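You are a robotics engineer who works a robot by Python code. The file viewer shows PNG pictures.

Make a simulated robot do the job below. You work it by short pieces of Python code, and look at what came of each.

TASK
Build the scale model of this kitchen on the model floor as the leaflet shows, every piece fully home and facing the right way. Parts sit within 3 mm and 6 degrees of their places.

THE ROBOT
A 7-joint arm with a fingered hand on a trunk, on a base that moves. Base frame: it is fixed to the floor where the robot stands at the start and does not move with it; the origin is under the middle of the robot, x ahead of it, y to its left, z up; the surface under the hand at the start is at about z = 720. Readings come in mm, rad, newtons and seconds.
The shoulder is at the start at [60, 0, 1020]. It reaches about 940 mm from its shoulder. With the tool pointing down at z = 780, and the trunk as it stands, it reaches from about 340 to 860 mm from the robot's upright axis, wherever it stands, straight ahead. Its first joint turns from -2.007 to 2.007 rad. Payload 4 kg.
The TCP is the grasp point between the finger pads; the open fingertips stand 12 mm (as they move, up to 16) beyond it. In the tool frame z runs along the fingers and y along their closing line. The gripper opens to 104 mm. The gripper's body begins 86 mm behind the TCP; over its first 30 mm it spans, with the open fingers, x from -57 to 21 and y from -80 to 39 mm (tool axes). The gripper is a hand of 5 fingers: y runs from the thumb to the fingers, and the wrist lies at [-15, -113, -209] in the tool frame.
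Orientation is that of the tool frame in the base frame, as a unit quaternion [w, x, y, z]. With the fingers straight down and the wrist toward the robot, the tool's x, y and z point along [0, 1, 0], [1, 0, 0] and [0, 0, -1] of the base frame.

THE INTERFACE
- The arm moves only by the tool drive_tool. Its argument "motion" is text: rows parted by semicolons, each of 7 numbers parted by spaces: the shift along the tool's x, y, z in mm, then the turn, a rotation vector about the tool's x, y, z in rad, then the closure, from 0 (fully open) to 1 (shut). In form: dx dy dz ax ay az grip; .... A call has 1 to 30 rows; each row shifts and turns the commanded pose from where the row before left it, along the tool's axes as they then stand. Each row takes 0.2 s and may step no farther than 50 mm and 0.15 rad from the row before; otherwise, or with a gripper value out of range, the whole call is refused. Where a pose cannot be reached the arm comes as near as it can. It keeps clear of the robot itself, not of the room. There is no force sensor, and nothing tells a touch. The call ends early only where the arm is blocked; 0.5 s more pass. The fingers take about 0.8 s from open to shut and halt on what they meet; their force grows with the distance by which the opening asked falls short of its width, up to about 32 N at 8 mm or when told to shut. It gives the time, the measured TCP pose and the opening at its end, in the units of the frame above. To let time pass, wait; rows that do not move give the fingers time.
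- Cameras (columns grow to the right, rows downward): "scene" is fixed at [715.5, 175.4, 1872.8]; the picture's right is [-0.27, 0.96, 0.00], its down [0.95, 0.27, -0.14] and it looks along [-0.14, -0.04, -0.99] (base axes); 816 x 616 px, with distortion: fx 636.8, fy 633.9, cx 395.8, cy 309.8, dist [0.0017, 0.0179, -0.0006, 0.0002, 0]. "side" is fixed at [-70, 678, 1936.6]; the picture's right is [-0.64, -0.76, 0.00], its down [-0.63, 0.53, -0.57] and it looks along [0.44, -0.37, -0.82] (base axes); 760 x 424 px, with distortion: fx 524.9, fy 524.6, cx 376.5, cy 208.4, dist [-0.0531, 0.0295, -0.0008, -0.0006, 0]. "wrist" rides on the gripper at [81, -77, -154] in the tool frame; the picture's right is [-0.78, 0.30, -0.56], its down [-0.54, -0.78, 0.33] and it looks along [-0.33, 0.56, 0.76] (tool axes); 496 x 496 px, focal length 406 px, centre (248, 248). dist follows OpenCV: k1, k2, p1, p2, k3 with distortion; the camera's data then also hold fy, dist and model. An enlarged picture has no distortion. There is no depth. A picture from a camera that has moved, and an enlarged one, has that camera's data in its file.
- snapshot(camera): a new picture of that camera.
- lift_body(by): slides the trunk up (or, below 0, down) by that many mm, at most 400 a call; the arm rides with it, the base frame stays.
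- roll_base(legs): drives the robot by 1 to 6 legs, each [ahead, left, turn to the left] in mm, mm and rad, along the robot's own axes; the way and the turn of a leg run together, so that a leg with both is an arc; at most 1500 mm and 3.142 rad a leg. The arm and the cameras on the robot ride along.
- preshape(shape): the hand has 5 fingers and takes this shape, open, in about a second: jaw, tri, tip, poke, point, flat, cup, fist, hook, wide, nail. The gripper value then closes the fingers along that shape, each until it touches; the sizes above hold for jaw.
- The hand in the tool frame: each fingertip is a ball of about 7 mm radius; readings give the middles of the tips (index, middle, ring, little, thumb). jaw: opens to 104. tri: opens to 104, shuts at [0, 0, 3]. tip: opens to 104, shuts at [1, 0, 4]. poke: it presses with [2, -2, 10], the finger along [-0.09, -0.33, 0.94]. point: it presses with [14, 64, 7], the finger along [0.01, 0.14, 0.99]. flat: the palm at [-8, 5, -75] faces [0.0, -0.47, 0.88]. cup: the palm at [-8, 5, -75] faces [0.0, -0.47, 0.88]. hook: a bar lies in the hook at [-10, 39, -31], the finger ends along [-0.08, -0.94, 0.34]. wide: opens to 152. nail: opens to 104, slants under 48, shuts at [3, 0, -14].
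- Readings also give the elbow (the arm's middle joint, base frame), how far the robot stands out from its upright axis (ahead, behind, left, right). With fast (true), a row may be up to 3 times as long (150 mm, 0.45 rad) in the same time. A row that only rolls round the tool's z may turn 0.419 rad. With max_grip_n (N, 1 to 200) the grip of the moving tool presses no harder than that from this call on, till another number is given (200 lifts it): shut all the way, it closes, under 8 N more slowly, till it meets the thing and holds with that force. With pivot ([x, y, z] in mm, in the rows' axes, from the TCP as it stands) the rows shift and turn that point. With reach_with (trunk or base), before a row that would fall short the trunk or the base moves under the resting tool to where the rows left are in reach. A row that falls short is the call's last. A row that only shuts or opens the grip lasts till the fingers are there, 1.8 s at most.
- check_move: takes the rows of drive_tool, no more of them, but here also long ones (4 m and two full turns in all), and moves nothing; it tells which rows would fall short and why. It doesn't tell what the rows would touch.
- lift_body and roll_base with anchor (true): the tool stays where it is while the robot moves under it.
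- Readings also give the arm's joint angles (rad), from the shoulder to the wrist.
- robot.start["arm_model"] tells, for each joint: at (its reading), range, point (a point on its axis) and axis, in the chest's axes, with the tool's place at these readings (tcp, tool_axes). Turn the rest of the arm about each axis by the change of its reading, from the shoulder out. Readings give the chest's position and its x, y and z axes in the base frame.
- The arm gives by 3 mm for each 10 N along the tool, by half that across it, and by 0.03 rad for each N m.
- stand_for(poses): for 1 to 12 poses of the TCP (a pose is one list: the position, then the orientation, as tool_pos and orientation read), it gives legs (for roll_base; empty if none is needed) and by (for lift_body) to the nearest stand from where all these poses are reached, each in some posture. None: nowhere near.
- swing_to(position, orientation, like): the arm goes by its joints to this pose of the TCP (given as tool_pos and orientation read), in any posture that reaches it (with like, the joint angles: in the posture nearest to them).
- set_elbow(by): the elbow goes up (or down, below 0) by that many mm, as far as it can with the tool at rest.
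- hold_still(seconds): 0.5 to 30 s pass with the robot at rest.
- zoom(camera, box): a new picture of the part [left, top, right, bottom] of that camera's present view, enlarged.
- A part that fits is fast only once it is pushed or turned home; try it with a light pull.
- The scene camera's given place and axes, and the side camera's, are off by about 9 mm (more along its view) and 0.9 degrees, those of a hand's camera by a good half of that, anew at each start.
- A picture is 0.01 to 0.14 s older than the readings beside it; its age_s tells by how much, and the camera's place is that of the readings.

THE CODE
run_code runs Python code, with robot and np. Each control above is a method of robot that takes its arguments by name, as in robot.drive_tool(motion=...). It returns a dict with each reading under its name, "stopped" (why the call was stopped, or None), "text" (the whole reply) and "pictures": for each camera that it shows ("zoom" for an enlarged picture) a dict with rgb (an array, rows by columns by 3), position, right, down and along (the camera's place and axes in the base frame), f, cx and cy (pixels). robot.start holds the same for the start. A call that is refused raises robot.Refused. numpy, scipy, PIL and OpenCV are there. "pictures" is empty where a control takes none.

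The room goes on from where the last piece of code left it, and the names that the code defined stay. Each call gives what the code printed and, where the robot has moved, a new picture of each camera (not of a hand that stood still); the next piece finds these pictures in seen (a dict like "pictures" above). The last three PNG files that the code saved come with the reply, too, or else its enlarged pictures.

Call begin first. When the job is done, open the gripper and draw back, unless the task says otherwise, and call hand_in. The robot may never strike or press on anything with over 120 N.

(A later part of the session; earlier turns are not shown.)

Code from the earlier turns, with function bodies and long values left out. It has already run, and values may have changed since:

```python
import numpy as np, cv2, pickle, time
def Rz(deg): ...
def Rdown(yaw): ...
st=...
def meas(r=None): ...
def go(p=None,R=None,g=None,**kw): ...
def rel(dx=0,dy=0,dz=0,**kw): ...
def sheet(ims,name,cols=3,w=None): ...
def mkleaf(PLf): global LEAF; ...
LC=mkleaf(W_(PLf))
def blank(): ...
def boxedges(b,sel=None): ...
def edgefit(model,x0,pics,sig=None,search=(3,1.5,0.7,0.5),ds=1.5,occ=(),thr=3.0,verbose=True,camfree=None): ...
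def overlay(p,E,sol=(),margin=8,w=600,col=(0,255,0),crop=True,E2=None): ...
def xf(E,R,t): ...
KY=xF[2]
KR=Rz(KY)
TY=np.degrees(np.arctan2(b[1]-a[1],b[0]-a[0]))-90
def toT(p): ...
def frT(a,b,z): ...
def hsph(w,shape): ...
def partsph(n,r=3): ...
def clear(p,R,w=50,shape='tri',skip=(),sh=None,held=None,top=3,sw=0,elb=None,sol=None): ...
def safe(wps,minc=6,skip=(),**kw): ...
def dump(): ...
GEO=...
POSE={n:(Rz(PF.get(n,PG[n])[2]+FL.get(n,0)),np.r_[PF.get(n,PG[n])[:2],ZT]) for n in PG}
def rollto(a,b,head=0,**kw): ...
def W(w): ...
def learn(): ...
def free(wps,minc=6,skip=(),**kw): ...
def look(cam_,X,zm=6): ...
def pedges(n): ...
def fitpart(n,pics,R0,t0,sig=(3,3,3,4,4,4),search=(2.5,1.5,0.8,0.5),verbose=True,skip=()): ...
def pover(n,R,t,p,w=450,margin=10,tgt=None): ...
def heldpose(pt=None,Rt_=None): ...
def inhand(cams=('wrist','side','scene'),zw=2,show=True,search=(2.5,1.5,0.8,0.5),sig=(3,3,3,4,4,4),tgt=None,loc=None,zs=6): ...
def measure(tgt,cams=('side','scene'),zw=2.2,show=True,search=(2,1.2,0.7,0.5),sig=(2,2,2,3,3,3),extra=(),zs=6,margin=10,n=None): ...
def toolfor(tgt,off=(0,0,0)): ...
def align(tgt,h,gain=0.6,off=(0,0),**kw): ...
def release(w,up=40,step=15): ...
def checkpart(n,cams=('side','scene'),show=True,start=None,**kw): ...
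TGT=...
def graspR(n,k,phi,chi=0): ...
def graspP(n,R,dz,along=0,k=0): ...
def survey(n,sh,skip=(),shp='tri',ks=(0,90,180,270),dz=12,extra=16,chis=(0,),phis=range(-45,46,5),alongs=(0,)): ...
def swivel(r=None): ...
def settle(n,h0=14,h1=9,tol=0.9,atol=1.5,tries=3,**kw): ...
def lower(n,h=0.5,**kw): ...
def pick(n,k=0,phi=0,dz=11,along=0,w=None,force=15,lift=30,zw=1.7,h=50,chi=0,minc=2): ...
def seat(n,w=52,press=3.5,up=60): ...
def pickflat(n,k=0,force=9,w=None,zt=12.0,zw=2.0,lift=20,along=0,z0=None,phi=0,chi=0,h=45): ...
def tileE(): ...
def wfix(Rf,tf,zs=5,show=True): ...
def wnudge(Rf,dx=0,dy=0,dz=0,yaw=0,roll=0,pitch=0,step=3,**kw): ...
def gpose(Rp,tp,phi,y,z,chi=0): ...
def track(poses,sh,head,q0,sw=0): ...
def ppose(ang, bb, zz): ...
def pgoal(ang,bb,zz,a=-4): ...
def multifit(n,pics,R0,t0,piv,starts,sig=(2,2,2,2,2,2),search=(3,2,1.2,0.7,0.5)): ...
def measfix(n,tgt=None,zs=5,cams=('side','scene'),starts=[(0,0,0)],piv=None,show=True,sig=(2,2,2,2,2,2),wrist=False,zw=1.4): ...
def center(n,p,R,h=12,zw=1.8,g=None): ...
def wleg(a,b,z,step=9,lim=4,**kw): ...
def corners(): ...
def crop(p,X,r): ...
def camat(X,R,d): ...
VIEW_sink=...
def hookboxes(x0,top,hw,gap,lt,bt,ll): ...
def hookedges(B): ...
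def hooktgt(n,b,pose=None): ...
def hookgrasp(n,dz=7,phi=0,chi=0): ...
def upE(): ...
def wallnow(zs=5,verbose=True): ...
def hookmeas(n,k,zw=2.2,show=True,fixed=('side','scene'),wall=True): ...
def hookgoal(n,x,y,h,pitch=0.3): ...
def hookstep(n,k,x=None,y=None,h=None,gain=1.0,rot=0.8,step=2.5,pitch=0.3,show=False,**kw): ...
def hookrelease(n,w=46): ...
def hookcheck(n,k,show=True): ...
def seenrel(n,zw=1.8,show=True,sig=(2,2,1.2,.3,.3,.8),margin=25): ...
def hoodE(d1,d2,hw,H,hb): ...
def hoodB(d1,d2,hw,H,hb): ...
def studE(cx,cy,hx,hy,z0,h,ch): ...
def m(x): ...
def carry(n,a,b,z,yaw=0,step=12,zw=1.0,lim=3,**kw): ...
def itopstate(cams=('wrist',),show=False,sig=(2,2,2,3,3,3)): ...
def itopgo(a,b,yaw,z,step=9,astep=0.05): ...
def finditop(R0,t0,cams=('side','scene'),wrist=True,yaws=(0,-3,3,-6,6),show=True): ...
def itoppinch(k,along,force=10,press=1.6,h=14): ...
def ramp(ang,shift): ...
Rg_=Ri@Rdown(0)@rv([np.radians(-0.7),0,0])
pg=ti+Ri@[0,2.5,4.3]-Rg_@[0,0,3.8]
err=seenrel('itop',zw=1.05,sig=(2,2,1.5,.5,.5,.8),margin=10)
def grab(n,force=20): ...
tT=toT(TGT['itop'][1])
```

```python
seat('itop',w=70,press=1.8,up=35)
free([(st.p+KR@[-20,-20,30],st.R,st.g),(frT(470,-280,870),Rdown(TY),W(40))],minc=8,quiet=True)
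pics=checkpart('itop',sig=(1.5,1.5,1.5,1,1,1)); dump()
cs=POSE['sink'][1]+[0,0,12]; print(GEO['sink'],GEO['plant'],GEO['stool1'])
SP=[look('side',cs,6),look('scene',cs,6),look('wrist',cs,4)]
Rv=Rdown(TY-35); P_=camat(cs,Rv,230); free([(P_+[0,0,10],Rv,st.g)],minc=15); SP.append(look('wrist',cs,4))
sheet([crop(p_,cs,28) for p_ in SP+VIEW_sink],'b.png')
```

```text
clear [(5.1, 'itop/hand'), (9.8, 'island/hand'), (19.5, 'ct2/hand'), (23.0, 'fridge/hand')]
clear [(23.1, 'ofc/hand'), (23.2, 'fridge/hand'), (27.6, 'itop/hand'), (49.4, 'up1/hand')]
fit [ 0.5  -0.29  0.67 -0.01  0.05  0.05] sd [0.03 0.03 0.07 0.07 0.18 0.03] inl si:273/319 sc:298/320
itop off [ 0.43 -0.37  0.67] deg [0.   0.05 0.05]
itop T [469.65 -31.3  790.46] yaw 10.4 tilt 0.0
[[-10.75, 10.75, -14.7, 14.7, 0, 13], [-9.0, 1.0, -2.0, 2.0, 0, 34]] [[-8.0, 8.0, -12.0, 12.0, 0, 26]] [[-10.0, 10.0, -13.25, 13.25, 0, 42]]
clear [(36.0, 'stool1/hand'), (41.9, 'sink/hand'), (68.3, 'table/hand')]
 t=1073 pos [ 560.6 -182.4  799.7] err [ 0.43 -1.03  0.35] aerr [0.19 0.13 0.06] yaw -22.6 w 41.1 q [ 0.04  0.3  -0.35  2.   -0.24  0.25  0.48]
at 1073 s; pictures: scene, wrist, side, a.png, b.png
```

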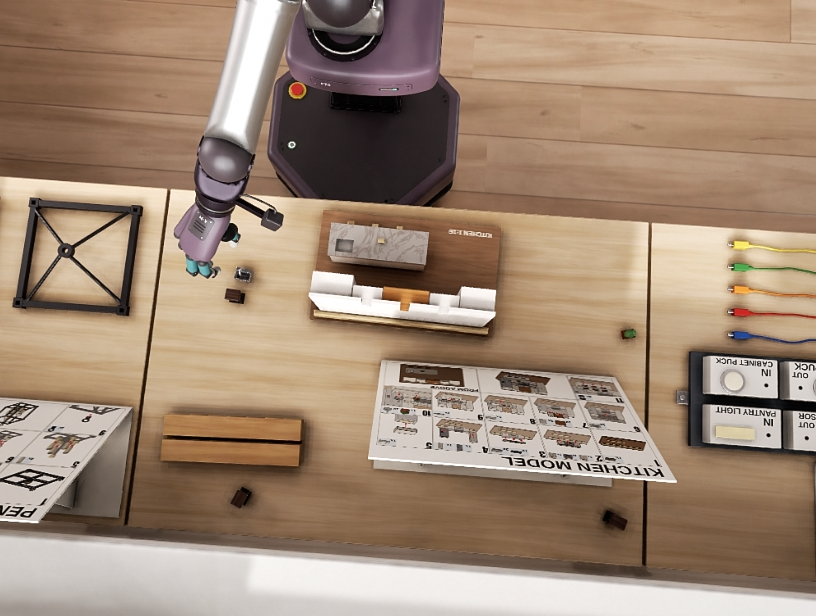

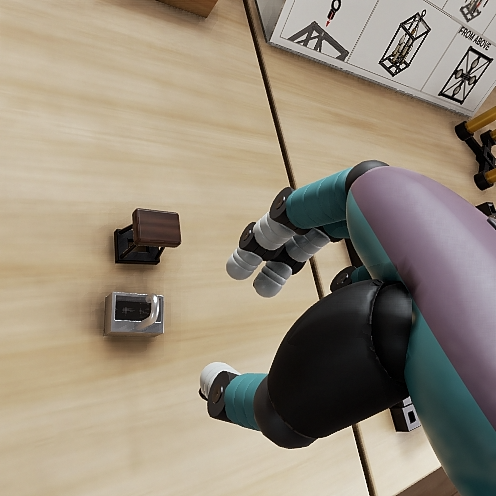

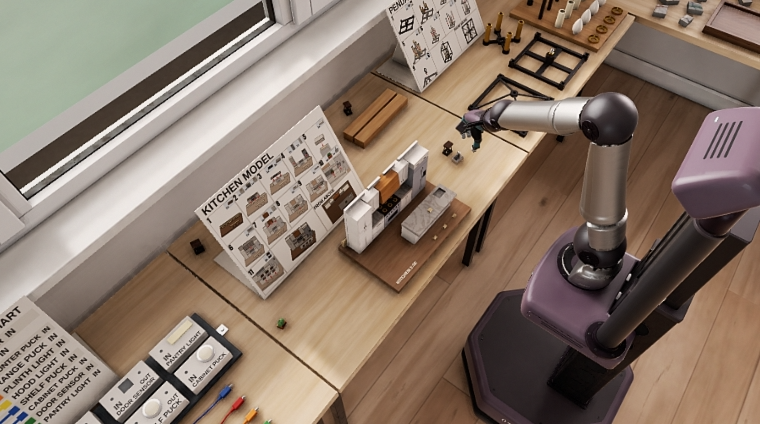

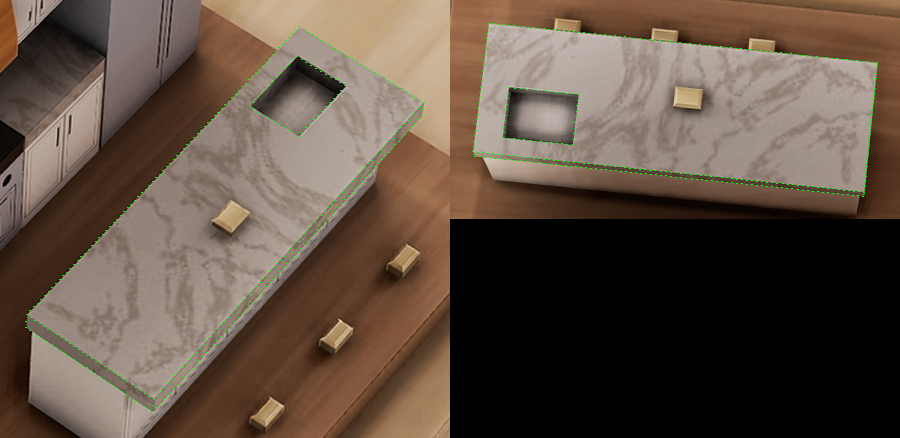

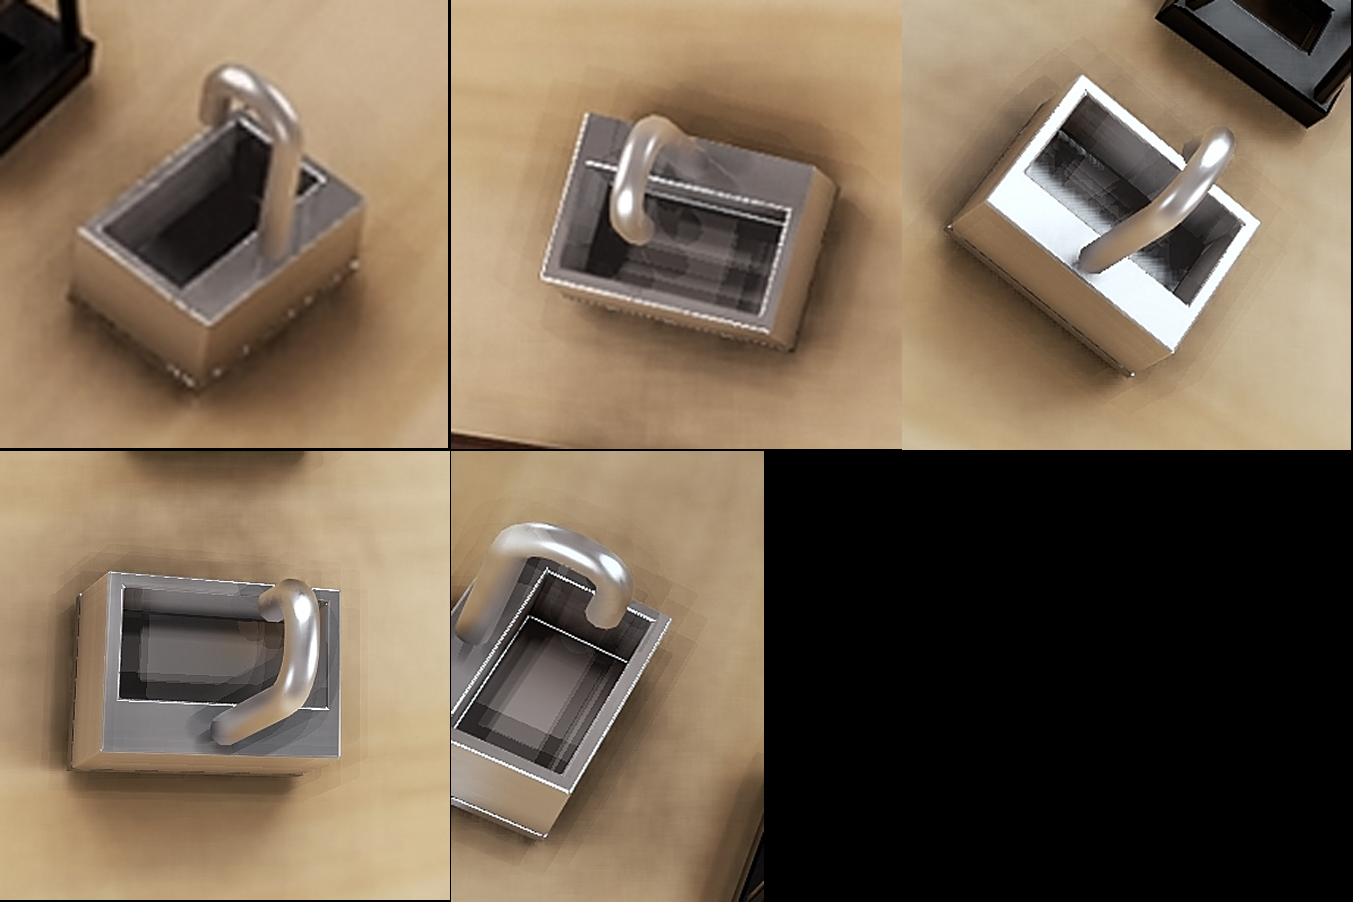

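```python
import inspect
import dis
R,t=POSE['sink']
ims=[]
for p in SP:
    print(p['cam'], p['rgb'].shape, p['position'], p['f'])
    E=np.concatenate([boxedges(GEO['sink'][0])])
    ims.append(overlay(p, xf(E,R,t+0), margin=22, w=600))
print(type(ims[0]))
sheet(ims,'a.png',cols=2)
print(type(LEAF), type(LC))
```

```text
side (422, 760, 3) [ -70.   678.  1936.6] 3111.3
scene (612, 816, 3) [ 715.5  175.4 1872.8] 3779.5
wrist (496, 496, 3) [ 424.2 -109.6 1023.8] 1624.0
wrist (496, 496, 3) [521.9 -77.9 954.7] 1624.0
<class 'numpy.ndarray'>
<class 'tuple'> <class 'list'>
at 1073 s; pictures: a.png
```

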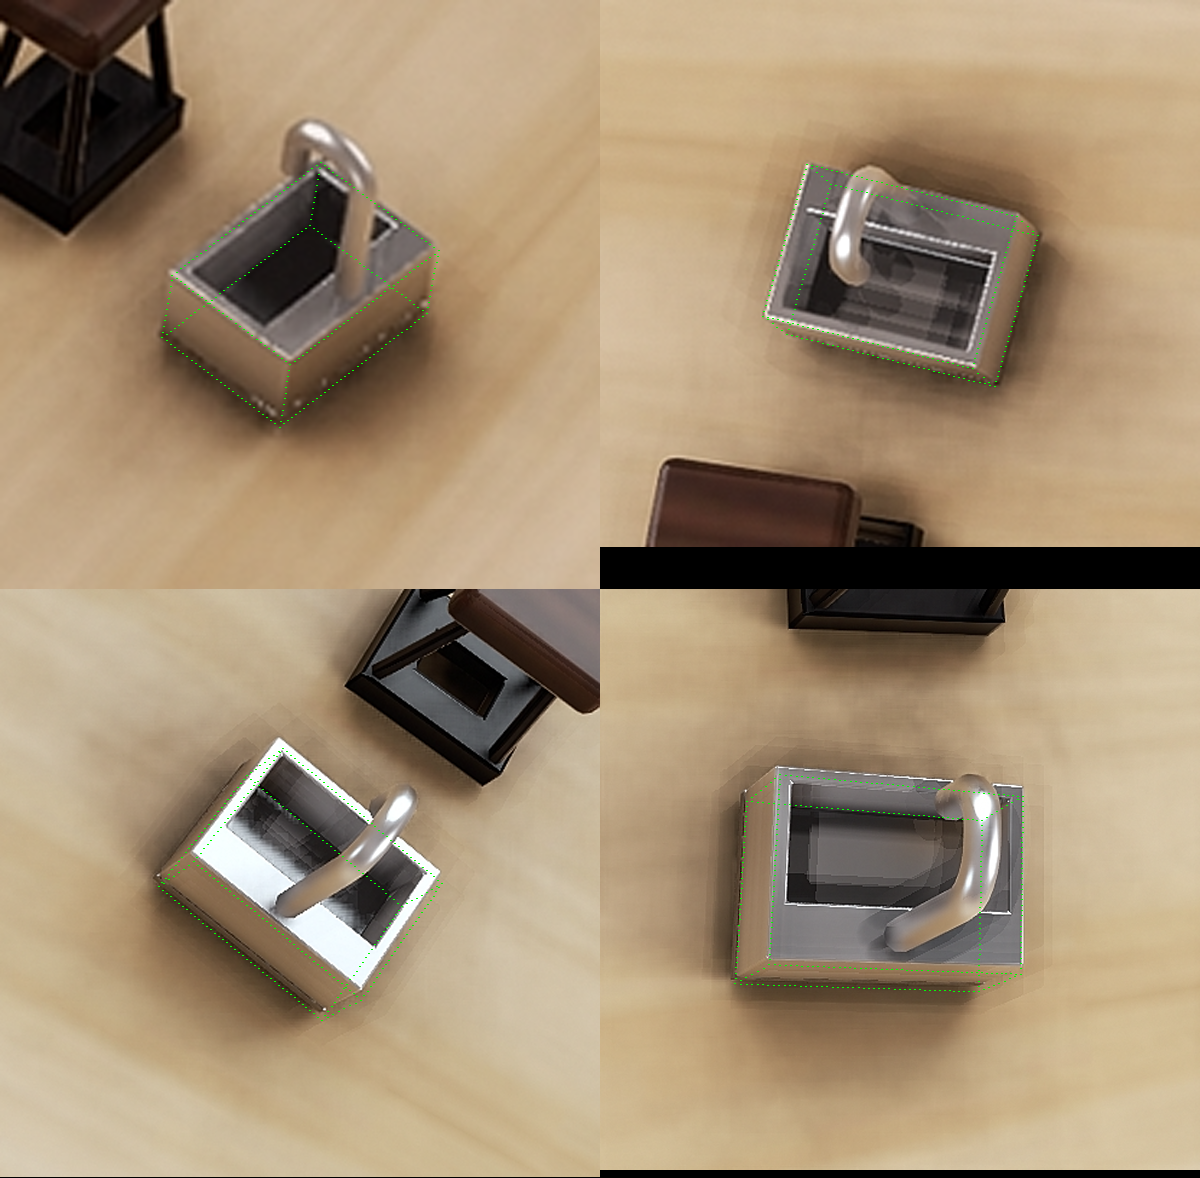

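```python
import io,contextlib
def dsum(f,maxl=400):
    out=[]
    for i in dis.get_instructions(f):
        if i.opname in('RESUME','PRECALL','PUSH_NULL','CACHE','COPY_FREE_VARS','MAKE_CELL','LOAD_CLOSURE','EXTENDED_ARG'): continue
        if i.starts_line: out.append('\n')
        o=i.opname
        if o.startswith('LOAD'): 
            out.append(('.' if 'ATTR' in o or 'METHOD' in o else '')+(str(i.argval) if not hasattr(i.argval,'co_code') else '<code %s>'%i.argval.co_name))
        elif o.startswith('STORE_F') or o.startswith('STORE_D') or o.startswith('STORE_G'): out.append('->'+str(i.argval))
        elif o=='BINARY_OP' or o=='COMPARE_OP': out.append(i.argrepr)
        elif o=='BINARY_SUBSCR': out.append('[]')
        elif o.startswith('CALL'): out.append('call%s'%i.arg)
        elif o=='KW_NAMES': out.append('kw'+str(f.__code__.co_consts[i.arg] if hasattr(f,'__code__') else f.co_consts[i.arg]))
        elif o.startswith('BUILD'): out.append(o[6:].lower()+str(i.arg))
        elif o=='POP_TOP': pass
        else: out.append(o.lower().replace('pop_jump_forward_','').replace('pop_jump_',''))
    print(' '.join(out))
    co=f.__code__ if hasattr(f,'__code__') else f
    for c in co.co_consts:
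        if hasattr(c,'co_code') and not c.co_name.startswith('<l'): 
            print('--sub',c.co_name); dsum(c)
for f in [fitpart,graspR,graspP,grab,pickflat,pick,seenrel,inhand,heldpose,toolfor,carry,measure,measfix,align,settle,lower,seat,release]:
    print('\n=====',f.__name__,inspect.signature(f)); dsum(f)
```

```text
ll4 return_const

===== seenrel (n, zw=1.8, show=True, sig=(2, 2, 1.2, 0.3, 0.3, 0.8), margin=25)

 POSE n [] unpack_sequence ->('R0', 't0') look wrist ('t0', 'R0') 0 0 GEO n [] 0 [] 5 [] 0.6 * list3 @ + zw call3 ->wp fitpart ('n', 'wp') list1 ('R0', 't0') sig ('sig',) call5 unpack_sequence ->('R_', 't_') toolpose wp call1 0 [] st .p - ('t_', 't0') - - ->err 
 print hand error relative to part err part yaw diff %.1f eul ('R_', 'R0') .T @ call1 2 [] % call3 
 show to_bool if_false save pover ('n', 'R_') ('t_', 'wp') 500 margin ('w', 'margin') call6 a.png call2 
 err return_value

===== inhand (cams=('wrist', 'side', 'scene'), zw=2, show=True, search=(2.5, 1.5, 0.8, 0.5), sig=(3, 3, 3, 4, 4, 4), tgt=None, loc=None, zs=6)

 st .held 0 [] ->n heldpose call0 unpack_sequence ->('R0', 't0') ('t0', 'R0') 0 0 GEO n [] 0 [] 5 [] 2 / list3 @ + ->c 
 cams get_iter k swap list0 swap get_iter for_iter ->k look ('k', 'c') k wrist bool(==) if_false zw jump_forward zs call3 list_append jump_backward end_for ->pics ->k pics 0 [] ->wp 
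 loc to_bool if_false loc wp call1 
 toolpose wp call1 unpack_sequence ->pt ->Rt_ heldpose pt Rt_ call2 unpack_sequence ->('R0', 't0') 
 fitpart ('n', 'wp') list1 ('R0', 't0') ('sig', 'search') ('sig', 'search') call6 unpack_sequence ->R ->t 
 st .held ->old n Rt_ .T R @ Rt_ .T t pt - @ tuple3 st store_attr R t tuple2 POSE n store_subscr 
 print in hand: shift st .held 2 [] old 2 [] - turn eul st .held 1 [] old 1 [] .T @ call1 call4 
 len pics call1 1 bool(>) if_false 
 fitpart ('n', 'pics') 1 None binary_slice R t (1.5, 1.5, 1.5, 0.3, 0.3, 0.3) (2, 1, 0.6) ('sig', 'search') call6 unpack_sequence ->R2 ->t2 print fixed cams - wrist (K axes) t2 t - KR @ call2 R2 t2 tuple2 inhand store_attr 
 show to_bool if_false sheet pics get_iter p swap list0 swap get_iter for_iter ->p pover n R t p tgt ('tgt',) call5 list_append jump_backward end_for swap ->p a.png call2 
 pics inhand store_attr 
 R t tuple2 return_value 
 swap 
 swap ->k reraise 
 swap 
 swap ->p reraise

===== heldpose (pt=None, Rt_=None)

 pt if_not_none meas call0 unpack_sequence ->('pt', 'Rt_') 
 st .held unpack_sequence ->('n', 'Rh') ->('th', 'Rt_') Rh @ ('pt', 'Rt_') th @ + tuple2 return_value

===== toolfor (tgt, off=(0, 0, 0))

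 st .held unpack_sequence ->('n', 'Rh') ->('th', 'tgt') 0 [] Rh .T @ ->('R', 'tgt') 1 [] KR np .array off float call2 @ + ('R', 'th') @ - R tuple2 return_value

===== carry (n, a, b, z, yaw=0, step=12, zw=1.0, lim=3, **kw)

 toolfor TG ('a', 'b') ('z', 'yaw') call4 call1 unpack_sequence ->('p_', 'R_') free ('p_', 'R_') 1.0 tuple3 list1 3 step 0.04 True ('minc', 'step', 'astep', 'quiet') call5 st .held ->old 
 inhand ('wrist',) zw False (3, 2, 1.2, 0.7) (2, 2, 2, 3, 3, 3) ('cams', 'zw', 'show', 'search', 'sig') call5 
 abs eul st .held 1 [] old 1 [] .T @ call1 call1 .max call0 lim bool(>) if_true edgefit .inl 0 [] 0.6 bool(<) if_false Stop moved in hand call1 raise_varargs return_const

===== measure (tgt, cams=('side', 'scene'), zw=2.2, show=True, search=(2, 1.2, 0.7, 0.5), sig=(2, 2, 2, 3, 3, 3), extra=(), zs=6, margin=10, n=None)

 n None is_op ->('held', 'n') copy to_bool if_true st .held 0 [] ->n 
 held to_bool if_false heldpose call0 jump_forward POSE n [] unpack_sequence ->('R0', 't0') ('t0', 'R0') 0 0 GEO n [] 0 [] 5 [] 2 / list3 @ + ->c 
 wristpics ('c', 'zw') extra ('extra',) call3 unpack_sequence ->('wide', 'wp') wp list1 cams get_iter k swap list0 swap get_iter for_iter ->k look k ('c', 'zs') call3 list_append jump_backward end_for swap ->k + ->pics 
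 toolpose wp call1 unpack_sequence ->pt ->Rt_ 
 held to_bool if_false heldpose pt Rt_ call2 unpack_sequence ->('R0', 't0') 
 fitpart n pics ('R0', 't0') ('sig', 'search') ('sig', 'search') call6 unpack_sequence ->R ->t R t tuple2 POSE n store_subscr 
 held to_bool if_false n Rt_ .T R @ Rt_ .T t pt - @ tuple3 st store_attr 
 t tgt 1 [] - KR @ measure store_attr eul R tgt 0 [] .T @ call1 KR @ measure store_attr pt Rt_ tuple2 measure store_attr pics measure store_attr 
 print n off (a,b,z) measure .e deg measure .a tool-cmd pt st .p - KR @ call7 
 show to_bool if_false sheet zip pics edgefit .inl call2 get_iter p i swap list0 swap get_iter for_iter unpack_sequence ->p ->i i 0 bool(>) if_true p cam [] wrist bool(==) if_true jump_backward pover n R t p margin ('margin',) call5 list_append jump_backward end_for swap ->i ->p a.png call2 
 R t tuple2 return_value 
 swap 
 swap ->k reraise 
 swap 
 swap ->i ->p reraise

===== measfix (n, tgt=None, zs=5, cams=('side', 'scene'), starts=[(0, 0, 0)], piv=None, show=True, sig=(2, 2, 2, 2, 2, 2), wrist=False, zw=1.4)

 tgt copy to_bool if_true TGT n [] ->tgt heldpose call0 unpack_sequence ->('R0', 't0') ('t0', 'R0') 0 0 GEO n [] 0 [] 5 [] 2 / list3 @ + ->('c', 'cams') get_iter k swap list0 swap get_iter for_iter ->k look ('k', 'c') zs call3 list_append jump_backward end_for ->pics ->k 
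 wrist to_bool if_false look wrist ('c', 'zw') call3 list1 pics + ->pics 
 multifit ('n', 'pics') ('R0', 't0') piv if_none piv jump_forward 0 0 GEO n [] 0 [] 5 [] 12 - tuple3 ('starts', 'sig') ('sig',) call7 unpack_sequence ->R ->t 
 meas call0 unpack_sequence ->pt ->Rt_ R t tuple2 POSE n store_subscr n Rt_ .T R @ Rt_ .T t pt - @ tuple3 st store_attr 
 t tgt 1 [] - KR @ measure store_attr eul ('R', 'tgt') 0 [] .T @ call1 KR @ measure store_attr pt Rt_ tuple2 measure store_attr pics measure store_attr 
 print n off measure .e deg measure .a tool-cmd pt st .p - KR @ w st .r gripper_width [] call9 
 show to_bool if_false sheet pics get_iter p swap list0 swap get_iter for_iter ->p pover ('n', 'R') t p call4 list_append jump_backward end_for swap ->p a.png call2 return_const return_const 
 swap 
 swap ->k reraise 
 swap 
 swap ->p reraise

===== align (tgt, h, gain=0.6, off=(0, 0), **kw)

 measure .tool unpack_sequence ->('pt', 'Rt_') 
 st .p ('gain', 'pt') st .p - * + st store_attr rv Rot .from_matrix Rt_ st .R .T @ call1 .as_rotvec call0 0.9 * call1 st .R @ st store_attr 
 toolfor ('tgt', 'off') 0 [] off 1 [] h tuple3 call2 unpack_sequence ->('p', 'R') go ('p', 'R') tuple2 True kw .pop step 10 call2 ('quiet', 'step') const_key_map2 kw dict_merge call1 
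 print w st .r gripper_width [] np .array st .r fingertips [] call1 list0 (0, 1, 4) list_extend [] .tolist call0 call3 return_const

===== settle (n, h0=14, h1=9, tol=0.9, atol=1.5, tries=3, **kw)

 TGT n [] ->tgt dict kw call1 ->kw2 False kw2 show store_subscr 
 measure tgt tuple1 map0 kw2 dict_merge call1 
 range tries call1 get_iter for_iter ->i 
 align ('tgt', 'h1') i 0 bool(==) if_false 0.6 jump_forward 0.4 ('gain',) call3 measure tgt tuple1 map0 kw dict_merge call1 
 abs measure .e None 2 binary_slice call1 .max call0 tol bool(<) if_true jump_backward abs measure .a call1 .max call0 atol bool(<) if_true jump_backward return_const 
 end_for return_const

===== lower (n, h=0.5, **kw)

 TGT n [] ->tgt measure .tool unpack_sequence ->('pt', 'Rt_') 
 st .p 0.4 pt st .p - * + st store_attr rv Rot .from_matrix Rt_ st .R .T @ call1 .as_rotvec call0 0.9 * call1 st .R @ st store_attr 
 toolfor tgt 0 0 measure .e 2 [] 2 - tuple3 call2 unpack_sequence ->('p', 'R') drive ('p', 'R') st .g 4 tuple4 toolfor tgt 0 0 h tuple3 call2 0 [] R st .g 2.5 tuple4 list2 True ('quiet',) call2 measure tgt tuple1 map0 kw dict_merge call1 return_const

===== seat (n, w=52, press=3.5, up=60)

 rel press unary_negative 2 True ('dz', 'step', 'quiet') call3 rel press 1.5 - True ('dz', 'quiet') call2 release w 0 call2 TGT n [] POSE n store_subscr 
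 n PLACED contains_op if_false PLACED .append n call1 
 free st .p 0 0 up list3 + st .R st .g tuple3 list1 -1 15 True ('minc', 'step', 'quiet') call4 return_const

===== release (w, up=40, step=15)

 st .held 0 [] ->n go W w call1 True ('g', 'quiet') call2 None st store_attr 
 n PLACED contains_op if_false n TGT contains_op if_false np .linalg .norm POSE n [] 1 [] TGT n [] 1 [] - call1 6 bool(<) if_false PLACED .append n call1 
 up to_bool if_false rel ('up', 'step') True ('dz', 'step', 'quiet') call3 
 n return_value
at 1073 s; pictures: none, as the robot has not moved
```

```python
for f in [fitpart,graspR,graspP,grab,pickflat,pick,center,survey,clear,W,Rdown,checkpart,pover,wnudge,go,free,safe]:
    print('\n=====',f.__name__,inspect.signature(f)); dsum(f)
```

```text
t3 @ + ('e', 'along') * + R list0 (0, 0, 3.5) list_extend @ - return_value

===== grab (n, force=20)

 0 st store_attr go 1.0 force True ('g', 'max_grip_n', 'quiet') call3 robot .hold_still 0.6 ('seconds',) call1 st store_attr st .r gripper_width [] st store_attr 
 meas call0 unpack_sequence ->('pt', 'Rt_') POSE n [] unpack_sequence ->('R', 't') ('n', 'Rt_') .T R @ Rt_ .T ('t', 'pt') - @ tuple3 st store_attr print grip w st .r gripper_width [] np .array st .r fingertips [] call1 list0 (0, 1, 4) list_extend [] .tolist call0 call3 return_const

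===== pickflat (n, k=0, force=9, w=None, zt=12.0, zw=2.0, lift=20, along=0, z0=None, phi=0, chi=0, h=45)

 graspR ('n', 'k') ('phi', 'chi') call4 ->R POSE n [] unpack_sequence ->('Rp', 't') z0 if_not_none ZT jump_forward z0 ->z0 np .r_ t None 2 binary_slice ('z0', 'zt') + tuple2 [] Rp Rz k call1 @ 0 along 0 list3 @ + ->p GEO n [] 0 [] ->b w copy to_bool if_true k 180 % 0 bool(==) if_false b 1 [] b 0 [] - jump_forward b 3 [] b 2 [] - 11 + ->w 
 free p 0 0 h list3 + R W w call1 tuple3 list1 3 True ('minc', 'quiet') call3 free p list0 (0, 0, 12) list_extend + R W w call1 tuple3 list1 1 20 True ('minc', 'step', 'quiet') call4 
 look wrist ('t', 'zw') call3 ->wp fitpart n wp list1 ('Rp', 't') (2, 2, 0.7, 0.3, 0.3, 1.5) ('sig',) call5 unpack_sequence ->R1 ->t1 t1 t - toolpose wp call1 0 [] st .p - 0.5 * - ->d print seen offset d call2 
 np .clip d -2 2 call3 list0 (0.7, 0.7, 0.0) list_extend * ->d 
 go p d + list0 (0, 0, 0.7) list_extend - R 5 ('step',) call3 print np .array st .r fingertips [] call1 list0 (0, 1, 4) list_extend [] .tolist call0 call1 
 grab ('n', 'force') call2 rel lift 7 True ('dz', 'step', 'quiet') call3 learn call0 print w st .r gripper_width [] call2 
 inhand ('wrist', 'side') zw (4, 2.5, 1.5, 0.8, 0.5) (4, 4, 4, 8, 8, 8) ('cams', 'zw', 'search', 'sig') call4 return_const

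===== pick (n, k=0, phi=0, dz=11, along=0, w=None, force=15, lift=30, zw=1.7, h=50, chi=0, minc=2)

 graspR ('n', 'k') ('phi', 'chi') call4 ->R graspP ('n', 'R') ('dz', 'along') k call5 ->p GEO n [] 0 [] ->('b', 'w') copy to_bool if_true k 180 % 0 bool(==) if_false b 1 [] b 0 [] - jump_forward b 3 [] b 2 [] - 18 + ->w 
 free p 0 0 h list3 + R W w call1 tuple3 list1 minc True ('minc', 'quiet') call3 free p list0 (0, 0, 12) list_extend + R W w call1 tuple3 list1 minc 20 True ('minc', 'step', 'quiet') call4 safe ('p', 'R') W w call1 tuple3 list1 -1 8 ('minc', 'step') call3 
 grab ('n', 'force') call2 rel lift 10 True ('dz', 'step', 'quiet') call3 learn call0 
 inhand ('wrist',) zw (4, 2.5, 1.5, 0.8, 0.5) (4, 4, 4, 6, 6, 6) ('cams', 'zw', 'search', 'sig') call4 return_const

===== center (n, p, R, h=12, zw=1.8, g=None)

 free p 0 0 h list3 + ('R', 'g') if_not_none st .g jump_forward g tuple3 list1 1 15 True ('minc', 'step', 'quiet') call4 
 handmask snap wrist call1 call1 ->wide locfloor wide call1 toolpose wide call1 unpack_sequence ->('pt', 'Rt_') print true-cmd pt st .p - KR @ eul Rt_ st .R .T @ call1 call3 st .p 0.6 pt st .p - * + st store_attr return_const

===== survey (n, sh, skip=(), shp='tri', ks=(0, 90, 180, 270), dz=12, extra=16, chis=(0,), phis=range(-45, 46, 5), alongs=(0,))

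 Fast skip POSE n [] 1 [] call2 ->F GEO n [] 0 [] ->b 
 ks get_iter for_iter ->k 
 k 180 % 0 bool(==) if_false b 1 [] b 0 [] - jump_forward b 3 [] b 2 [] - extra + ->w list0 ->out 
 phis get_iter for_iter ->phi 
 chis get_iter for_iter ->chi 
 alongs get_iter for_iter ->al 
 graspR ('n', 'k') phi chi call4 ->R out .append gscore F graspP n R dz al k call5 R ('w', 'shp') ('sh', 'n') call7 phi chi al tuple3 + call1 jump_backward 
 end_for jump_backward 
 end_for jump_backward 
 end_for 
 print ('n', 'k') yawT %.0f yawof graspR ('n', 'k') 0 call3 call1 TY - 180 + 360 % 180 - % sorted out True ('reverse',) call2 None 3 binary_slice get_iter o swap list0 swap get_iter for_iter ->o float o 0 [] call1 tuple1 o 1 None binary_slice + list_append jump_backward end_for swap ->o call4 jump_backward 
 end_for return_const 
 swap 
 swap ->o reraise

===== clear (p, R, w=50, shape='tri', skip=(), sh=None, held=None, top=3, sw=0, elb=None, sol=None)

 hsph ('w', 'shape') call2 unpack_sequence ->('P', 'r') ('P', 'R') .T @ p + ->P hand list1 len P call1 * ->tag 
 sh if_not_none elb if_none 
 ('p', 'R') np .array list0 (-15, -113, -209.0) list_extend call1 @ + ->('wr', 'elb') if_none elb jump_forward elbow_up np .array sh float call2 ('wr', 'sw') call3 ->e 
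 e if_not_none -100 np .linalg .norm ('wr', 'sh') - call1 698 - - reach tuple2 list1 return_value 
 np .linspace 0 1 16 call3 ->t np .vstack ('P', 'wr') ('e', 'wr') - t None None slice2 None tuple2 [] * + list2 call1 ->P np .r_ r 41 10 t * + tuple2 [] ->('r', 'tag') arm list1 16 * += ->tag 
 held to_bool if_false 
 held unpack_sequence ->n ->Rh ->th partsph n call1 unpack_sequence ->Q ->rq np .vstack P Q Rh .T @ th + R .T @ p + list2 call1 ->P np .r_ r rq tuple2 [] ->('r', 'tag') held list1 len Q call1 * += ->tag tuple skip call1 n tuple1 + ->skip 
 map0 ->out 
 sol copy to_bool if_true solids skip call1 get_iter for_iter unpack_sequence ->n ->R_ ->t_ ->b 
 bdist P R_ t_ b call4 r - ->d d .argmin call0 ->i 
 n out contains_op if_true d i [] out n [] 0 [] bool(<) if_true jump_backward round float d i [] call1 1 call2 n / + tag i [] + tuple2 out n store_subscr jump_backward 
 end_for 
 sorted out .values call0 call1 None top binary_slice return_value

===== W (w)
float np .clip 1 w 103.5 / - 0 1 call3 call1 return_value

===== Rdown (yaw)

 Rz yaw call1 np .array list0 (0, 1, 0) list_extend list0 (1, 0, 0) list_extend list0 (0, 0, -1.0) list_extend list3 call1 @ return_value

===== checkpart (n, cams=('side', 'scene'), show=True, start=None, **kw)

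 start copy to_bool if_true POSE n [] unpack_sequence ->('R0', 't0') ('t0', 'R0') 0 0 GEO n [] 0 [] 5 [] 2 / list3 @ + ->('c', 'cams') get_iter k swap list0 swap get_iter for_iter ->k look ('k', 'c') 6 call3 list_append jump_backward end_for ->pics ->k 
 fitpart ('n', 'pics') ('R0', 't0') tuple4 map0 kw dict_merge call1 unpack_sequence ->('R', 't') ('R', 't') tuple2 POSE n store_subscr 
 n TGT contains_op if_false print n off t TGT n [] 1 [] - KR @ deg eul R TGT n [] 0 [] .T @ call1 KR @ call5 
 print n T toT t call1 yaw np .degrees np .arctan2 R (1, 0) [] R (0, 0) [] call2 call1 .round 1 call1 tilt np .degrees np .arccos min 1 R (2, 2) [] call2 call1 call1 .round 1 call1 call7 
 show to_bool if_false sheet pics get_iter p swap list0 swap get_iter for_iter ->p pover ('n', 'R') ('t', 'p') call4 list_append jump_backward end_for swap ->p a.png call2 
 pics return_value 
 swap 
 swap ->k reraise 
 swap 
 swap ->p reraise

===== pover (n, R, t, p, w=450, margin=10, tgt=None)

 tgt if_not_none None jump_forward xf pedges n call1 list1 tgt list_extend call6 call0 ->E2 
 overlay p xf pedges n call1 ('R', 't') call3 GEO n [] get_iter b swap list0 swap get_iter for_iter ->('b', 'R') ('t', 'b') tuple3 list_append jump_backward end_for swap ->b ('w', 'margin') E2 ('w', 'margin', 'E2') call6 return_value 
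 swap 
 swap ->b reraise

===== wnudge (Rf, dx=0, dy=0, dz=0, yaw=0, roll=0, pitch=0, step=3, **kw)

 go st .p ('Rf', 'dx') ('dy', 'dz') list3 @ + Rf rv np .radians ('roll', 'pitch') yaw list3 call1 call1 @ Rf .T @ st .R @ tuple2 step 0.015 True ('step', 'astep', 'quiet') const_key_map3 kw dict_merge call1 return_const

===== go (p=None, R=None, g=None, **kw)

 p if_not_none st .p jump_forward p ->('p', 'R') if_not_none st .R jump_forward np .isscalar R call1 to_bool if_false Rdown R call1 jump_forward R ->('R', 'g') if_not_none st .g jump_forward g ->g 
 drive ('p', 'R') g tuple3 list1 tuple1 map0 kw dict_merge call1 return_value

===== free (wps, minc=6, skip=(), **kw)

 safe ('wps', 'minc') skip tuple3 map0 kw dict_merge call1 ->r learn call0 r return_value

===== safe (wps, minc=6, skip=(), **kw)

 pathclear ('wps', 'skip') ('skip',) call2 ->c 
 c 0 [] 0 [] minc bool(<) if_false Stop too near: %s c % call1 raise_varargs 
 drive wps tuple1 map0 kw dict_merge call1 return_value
at 1073 s; pictures: none, as the robot has not moved
```

```python
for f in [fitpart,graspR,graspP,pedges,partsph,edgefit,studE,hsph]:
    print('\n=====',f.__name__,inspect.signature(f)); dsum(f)
```

```text
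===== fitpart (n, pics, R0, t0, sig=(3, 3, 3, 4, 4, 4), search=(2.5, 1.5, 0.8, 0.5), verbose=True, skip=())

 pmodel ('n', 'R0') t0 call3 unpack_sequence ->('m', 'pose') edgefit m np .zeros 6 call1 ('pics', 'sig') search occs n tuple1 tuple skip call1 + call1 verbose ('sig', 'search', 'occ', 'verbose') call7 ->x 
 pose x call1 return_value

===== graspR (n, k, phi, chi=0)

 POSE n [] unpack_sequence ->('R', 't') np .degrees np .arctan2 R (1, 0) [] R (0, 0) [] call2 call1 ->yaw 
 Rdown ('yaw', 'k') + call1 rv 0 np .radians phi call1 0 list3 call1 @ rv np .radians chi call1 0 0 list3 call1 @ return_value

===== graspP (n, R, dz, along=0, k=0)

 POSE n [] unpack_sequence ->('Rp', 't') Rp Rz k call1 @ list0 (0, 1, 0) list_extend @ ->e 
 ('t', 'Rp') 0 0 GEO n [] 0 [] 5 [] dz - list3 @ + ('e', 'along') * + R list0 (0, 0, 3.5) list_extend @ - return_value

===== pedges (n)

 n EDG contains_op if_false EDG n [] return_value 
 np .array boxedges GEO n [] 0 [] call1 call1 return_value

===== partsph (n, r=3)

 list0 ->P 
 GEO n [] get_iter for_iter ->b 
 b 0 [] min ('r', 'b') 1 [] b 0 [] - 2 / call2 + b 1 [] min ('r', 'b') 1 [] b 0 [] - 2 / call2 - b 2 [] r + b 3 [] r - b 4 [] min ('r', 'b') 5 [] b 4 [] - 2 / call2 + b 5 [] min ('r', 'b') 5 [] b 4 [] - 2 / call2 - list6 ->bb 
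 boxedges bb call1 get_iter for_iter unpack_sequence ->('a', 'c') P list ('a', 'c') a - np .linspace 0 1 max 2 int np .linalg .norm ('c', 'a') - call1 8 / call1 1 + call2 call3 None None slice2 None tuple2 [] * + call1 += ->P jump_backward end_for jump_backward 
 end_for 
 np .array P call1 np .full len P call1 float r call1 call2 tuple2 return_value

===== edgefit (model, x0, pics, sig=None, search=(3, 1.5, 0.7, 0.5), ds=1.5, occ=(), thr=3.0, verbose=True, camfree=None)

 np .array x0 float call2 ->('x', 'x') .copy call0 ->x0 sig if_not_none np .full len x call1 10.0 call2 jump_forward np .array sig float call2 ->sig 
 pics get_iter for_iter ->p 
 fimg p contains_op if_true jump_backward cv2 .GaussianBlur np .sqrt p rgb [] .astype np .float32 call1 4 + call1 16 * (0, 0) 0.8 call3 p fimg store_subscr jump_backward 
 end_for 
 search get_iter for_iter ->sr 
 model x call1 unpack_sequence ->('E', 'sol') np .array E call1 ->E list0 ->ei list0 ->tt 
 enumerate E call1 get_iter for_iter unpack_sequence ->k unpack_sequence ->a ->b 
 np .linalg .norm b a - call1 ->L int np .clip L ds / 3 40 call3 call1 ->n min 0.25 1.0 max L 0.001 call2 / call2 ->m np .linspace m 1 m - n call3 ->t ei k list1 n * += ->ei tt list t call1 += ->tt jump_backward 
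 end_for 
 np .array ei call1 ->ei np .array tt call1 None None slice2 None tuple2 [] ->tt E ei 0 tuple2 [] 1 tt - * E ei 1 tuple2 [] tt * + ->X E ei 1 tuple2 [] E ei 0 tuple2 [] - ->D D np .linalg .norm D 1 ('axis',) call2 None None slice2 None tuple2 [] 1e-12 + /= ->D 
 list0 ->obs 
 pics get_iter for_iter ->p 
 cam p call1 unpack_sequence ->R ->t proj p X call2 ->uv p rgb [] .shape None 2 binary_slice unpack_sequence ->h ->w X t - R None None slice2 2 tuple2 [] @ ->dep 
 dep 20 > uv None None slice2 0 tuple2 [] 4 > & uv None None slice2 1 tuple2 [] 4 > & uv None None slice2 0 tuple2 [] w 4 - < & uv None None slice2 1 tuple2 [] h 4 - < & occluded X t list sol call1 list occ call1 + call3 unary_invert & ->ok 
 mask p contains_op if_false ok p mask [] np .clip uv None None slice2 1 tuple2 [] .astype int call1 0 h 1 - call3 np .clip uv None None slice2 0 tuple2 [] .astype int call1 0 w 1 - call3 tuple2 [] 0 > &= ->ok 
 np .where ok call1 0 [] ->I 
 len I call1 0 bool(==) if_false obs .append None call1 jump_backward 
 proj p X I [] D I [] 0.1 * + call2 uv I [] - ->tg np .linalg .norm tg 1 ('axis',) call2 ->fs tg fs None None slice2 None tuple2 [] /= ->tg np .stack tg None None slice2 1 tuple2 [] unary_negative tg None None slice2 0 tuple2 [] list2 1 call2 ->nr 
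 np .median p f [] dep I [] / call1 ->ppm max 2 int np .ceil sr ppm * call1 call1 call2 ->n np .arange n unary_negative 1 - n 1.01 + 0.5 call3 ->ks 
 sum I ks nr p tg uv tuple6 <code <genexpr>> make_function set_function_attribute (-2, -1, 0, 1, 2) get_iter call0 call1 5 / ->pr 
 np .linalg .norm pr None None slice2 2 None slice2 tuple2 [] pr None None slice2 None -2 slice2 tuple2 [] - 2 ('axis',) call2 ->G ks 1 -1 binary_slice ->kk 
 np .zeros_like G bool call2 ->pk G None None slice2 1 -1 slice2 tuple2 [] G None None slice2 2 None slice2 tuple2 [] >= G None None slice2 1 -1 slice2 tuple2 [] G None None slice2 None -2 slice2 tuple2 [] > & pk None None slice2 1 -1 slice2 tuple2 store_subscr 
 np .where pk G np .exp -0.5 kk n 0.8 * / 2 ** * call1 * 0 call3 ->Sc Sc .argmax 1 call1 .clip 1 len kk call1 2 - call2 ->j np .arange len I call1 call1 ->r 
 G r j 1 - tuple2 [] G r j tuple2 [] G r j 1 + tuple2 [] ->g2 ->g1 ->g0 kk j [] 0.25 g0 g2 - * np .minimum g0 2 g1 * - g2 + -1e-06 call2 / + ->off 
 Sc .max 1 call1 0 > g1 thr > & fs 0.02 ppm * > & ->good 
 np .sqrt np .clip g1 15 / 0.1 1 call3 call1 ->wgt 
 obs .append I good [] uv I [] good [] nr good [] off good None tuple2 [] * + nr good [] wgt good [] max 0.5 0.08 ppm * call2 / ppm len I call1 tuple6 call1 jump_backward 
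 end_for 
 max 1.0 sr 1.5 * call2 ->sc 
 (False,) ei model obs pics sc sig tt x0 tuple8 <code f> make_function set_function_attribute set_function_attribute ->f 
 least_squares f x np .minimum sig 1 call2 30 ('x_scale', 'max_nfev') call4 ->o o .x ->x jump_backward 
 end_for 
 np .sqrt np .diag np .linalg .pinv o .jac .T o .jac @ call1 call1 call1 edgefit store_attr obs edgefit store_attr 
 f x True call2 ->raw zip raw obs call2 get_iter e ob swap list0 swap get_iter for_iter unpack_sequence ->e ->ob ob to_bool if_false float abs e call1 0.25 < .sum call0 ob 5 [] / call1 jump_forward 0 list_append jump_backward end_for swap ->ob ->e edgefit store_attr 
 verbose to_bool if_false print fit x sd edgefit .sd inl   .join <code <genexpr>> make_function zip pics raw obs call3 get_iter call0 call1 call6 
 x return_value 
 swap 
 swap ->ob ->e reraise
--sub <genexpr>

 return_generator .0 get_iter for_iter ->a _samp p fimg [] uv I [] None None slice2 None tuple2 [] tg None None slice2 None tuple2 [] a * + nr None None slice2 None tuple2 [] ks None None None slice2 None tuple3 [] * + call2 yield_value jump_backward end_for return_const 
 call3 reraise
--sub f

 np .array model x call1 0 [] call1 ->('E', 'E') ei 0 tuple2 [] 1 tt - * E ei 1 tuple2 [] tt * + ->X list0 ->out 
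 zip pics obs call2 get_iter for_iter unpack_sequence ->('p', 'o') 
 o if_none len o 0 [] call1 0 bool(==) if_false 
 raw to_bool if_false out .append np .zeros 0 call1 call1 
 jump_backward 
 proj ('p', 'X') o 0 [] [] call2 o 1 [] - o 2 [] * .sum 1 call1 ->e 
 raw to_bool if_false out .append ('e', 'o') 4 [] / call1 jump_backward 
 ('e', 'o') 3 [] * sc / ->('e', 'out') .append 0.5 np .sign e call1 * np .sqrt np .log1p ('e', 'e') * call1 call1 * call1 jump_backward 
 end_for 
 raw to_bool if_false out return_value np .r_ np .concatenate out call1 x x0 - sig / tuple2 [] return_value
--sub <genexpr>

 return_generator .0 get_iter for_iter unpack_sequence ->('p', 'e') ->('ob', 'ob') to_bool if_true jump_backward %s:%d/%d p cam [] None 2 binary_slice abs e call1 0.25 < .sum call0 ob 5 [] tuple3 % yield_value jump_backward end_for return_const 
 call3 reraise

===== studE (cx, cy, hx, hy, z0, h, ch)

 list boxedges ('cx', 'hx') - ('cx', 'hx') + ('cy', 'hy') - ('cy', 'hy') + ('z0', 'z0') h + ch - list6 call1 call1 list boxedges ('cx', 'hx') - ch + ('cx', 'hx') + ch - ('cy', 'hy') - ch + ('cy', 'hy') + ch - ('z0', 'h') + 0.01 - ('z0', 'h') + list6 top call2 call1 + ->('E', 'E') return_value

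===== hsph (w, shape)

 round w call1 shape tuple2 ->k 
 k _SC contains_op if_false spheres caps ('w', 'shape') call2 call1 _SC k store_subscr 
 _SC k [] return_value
at 1073 s; pictures: none, as the robot has not moved
```

```python
def rectE(x0,x1,y0,y1,z):
    c=[(x0,y0,z),(x1,y0,z),(x1,y1,z),(x0,y1,z)]
    return [np.array([c[i],c[(i+1)%4]],float) for i in range(4)]
def sinkE(hx,hy,Hh,bx0,bx1,by,ch=0.8):
    E=rectE(-hx,hx,-hy,hy,Hh)+rectE(bx0,bx1,-by,by,Hh)+rectE(-hx,hx,-hy,hy,ch)
    for sx in(-1,1):
        for sy in (-1,1): E.append(np.array([(sx*hx,sy*hy,ch),(sx*hx,sy*hy,Hh)],float))
    return np.array(E)
Rs0,ts0=POSE['sink']
def msink(x):
    R=Rz(x[2])@Rs0; t=ts0+[x[0],x[1],0]
    return xf(sinkE(*x[3:9]),R,t),[(R,t,[-x[3],x[3],-x[4],x[4],0,x[5]])]
xs=edgefit(msink,[0,0,0,10.75,14.7,13,-4,9,13],SP[:2],sig=[2,2,3,1,1,2,2,2,2],search=(1.5,1,0.6,0.4))
ims=[overlay(p,*msink(xs),margin=22,w=600) for p in SP[:2]]
for p in SP[2:]:
    def m2(y):
        E,s=msink(np.r_[xs[:3]+y[:3],y[3:9]])
        return E+[0,0,y[9]],[(s[0][0],s[0][1]+[0,0,y[9]],s[0][2])]
    y=edgefit(m2,np.r_[0,0,0,xs[3:],0],[p],sig=[2,2,1,.3,.3,.5,1,1,1,1],search=(1.5,1,0.6,0.4))
    ims.append(overlay(p,*m2(y),margin=22,w=600))
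sheet(ims,'a.png',cols=2)
print(len(LC), type(LC[0]), [type(a) for a in LEAF])
import glob; print(glob.glob('*.png'))
```

```text
fit [-0.04  0.5   0.67 10.93 14.39 14.25 -4.35  8.91 12.91] sd [0.05 0.06 0.21 0.05 0.06 0.14 0.09 0.08 0.09] inl si:86/173 sc:138/174
fit [ 1.22 -0.08  0.03 10.7  13.98 13.16 -4.92  9.2  12.37 -0.33] sd [0.48 0.15 0.17 0.05 0.06 0.16 0.08 0.08 0.09 0.95] inl wr:137/171
fit [ 0.85 -0.08  0.05 10.89 14.74 13.57 -4.59  9.01 13.15  0.15] sd [0.23 0.31 0.13 0.06 0.08 0.22 0.06 0.08 0.07 0.94] inl wr:165/176
4 <class 'numpy.ndarray'> [<class 'tuple'>, <class 'float'>, <class 'numpy.ndarray'>, <class 'numpy.ndarray'>]
['a.png', 'c.png', 'b.png']
at 1073 s; pictures: a.png
```

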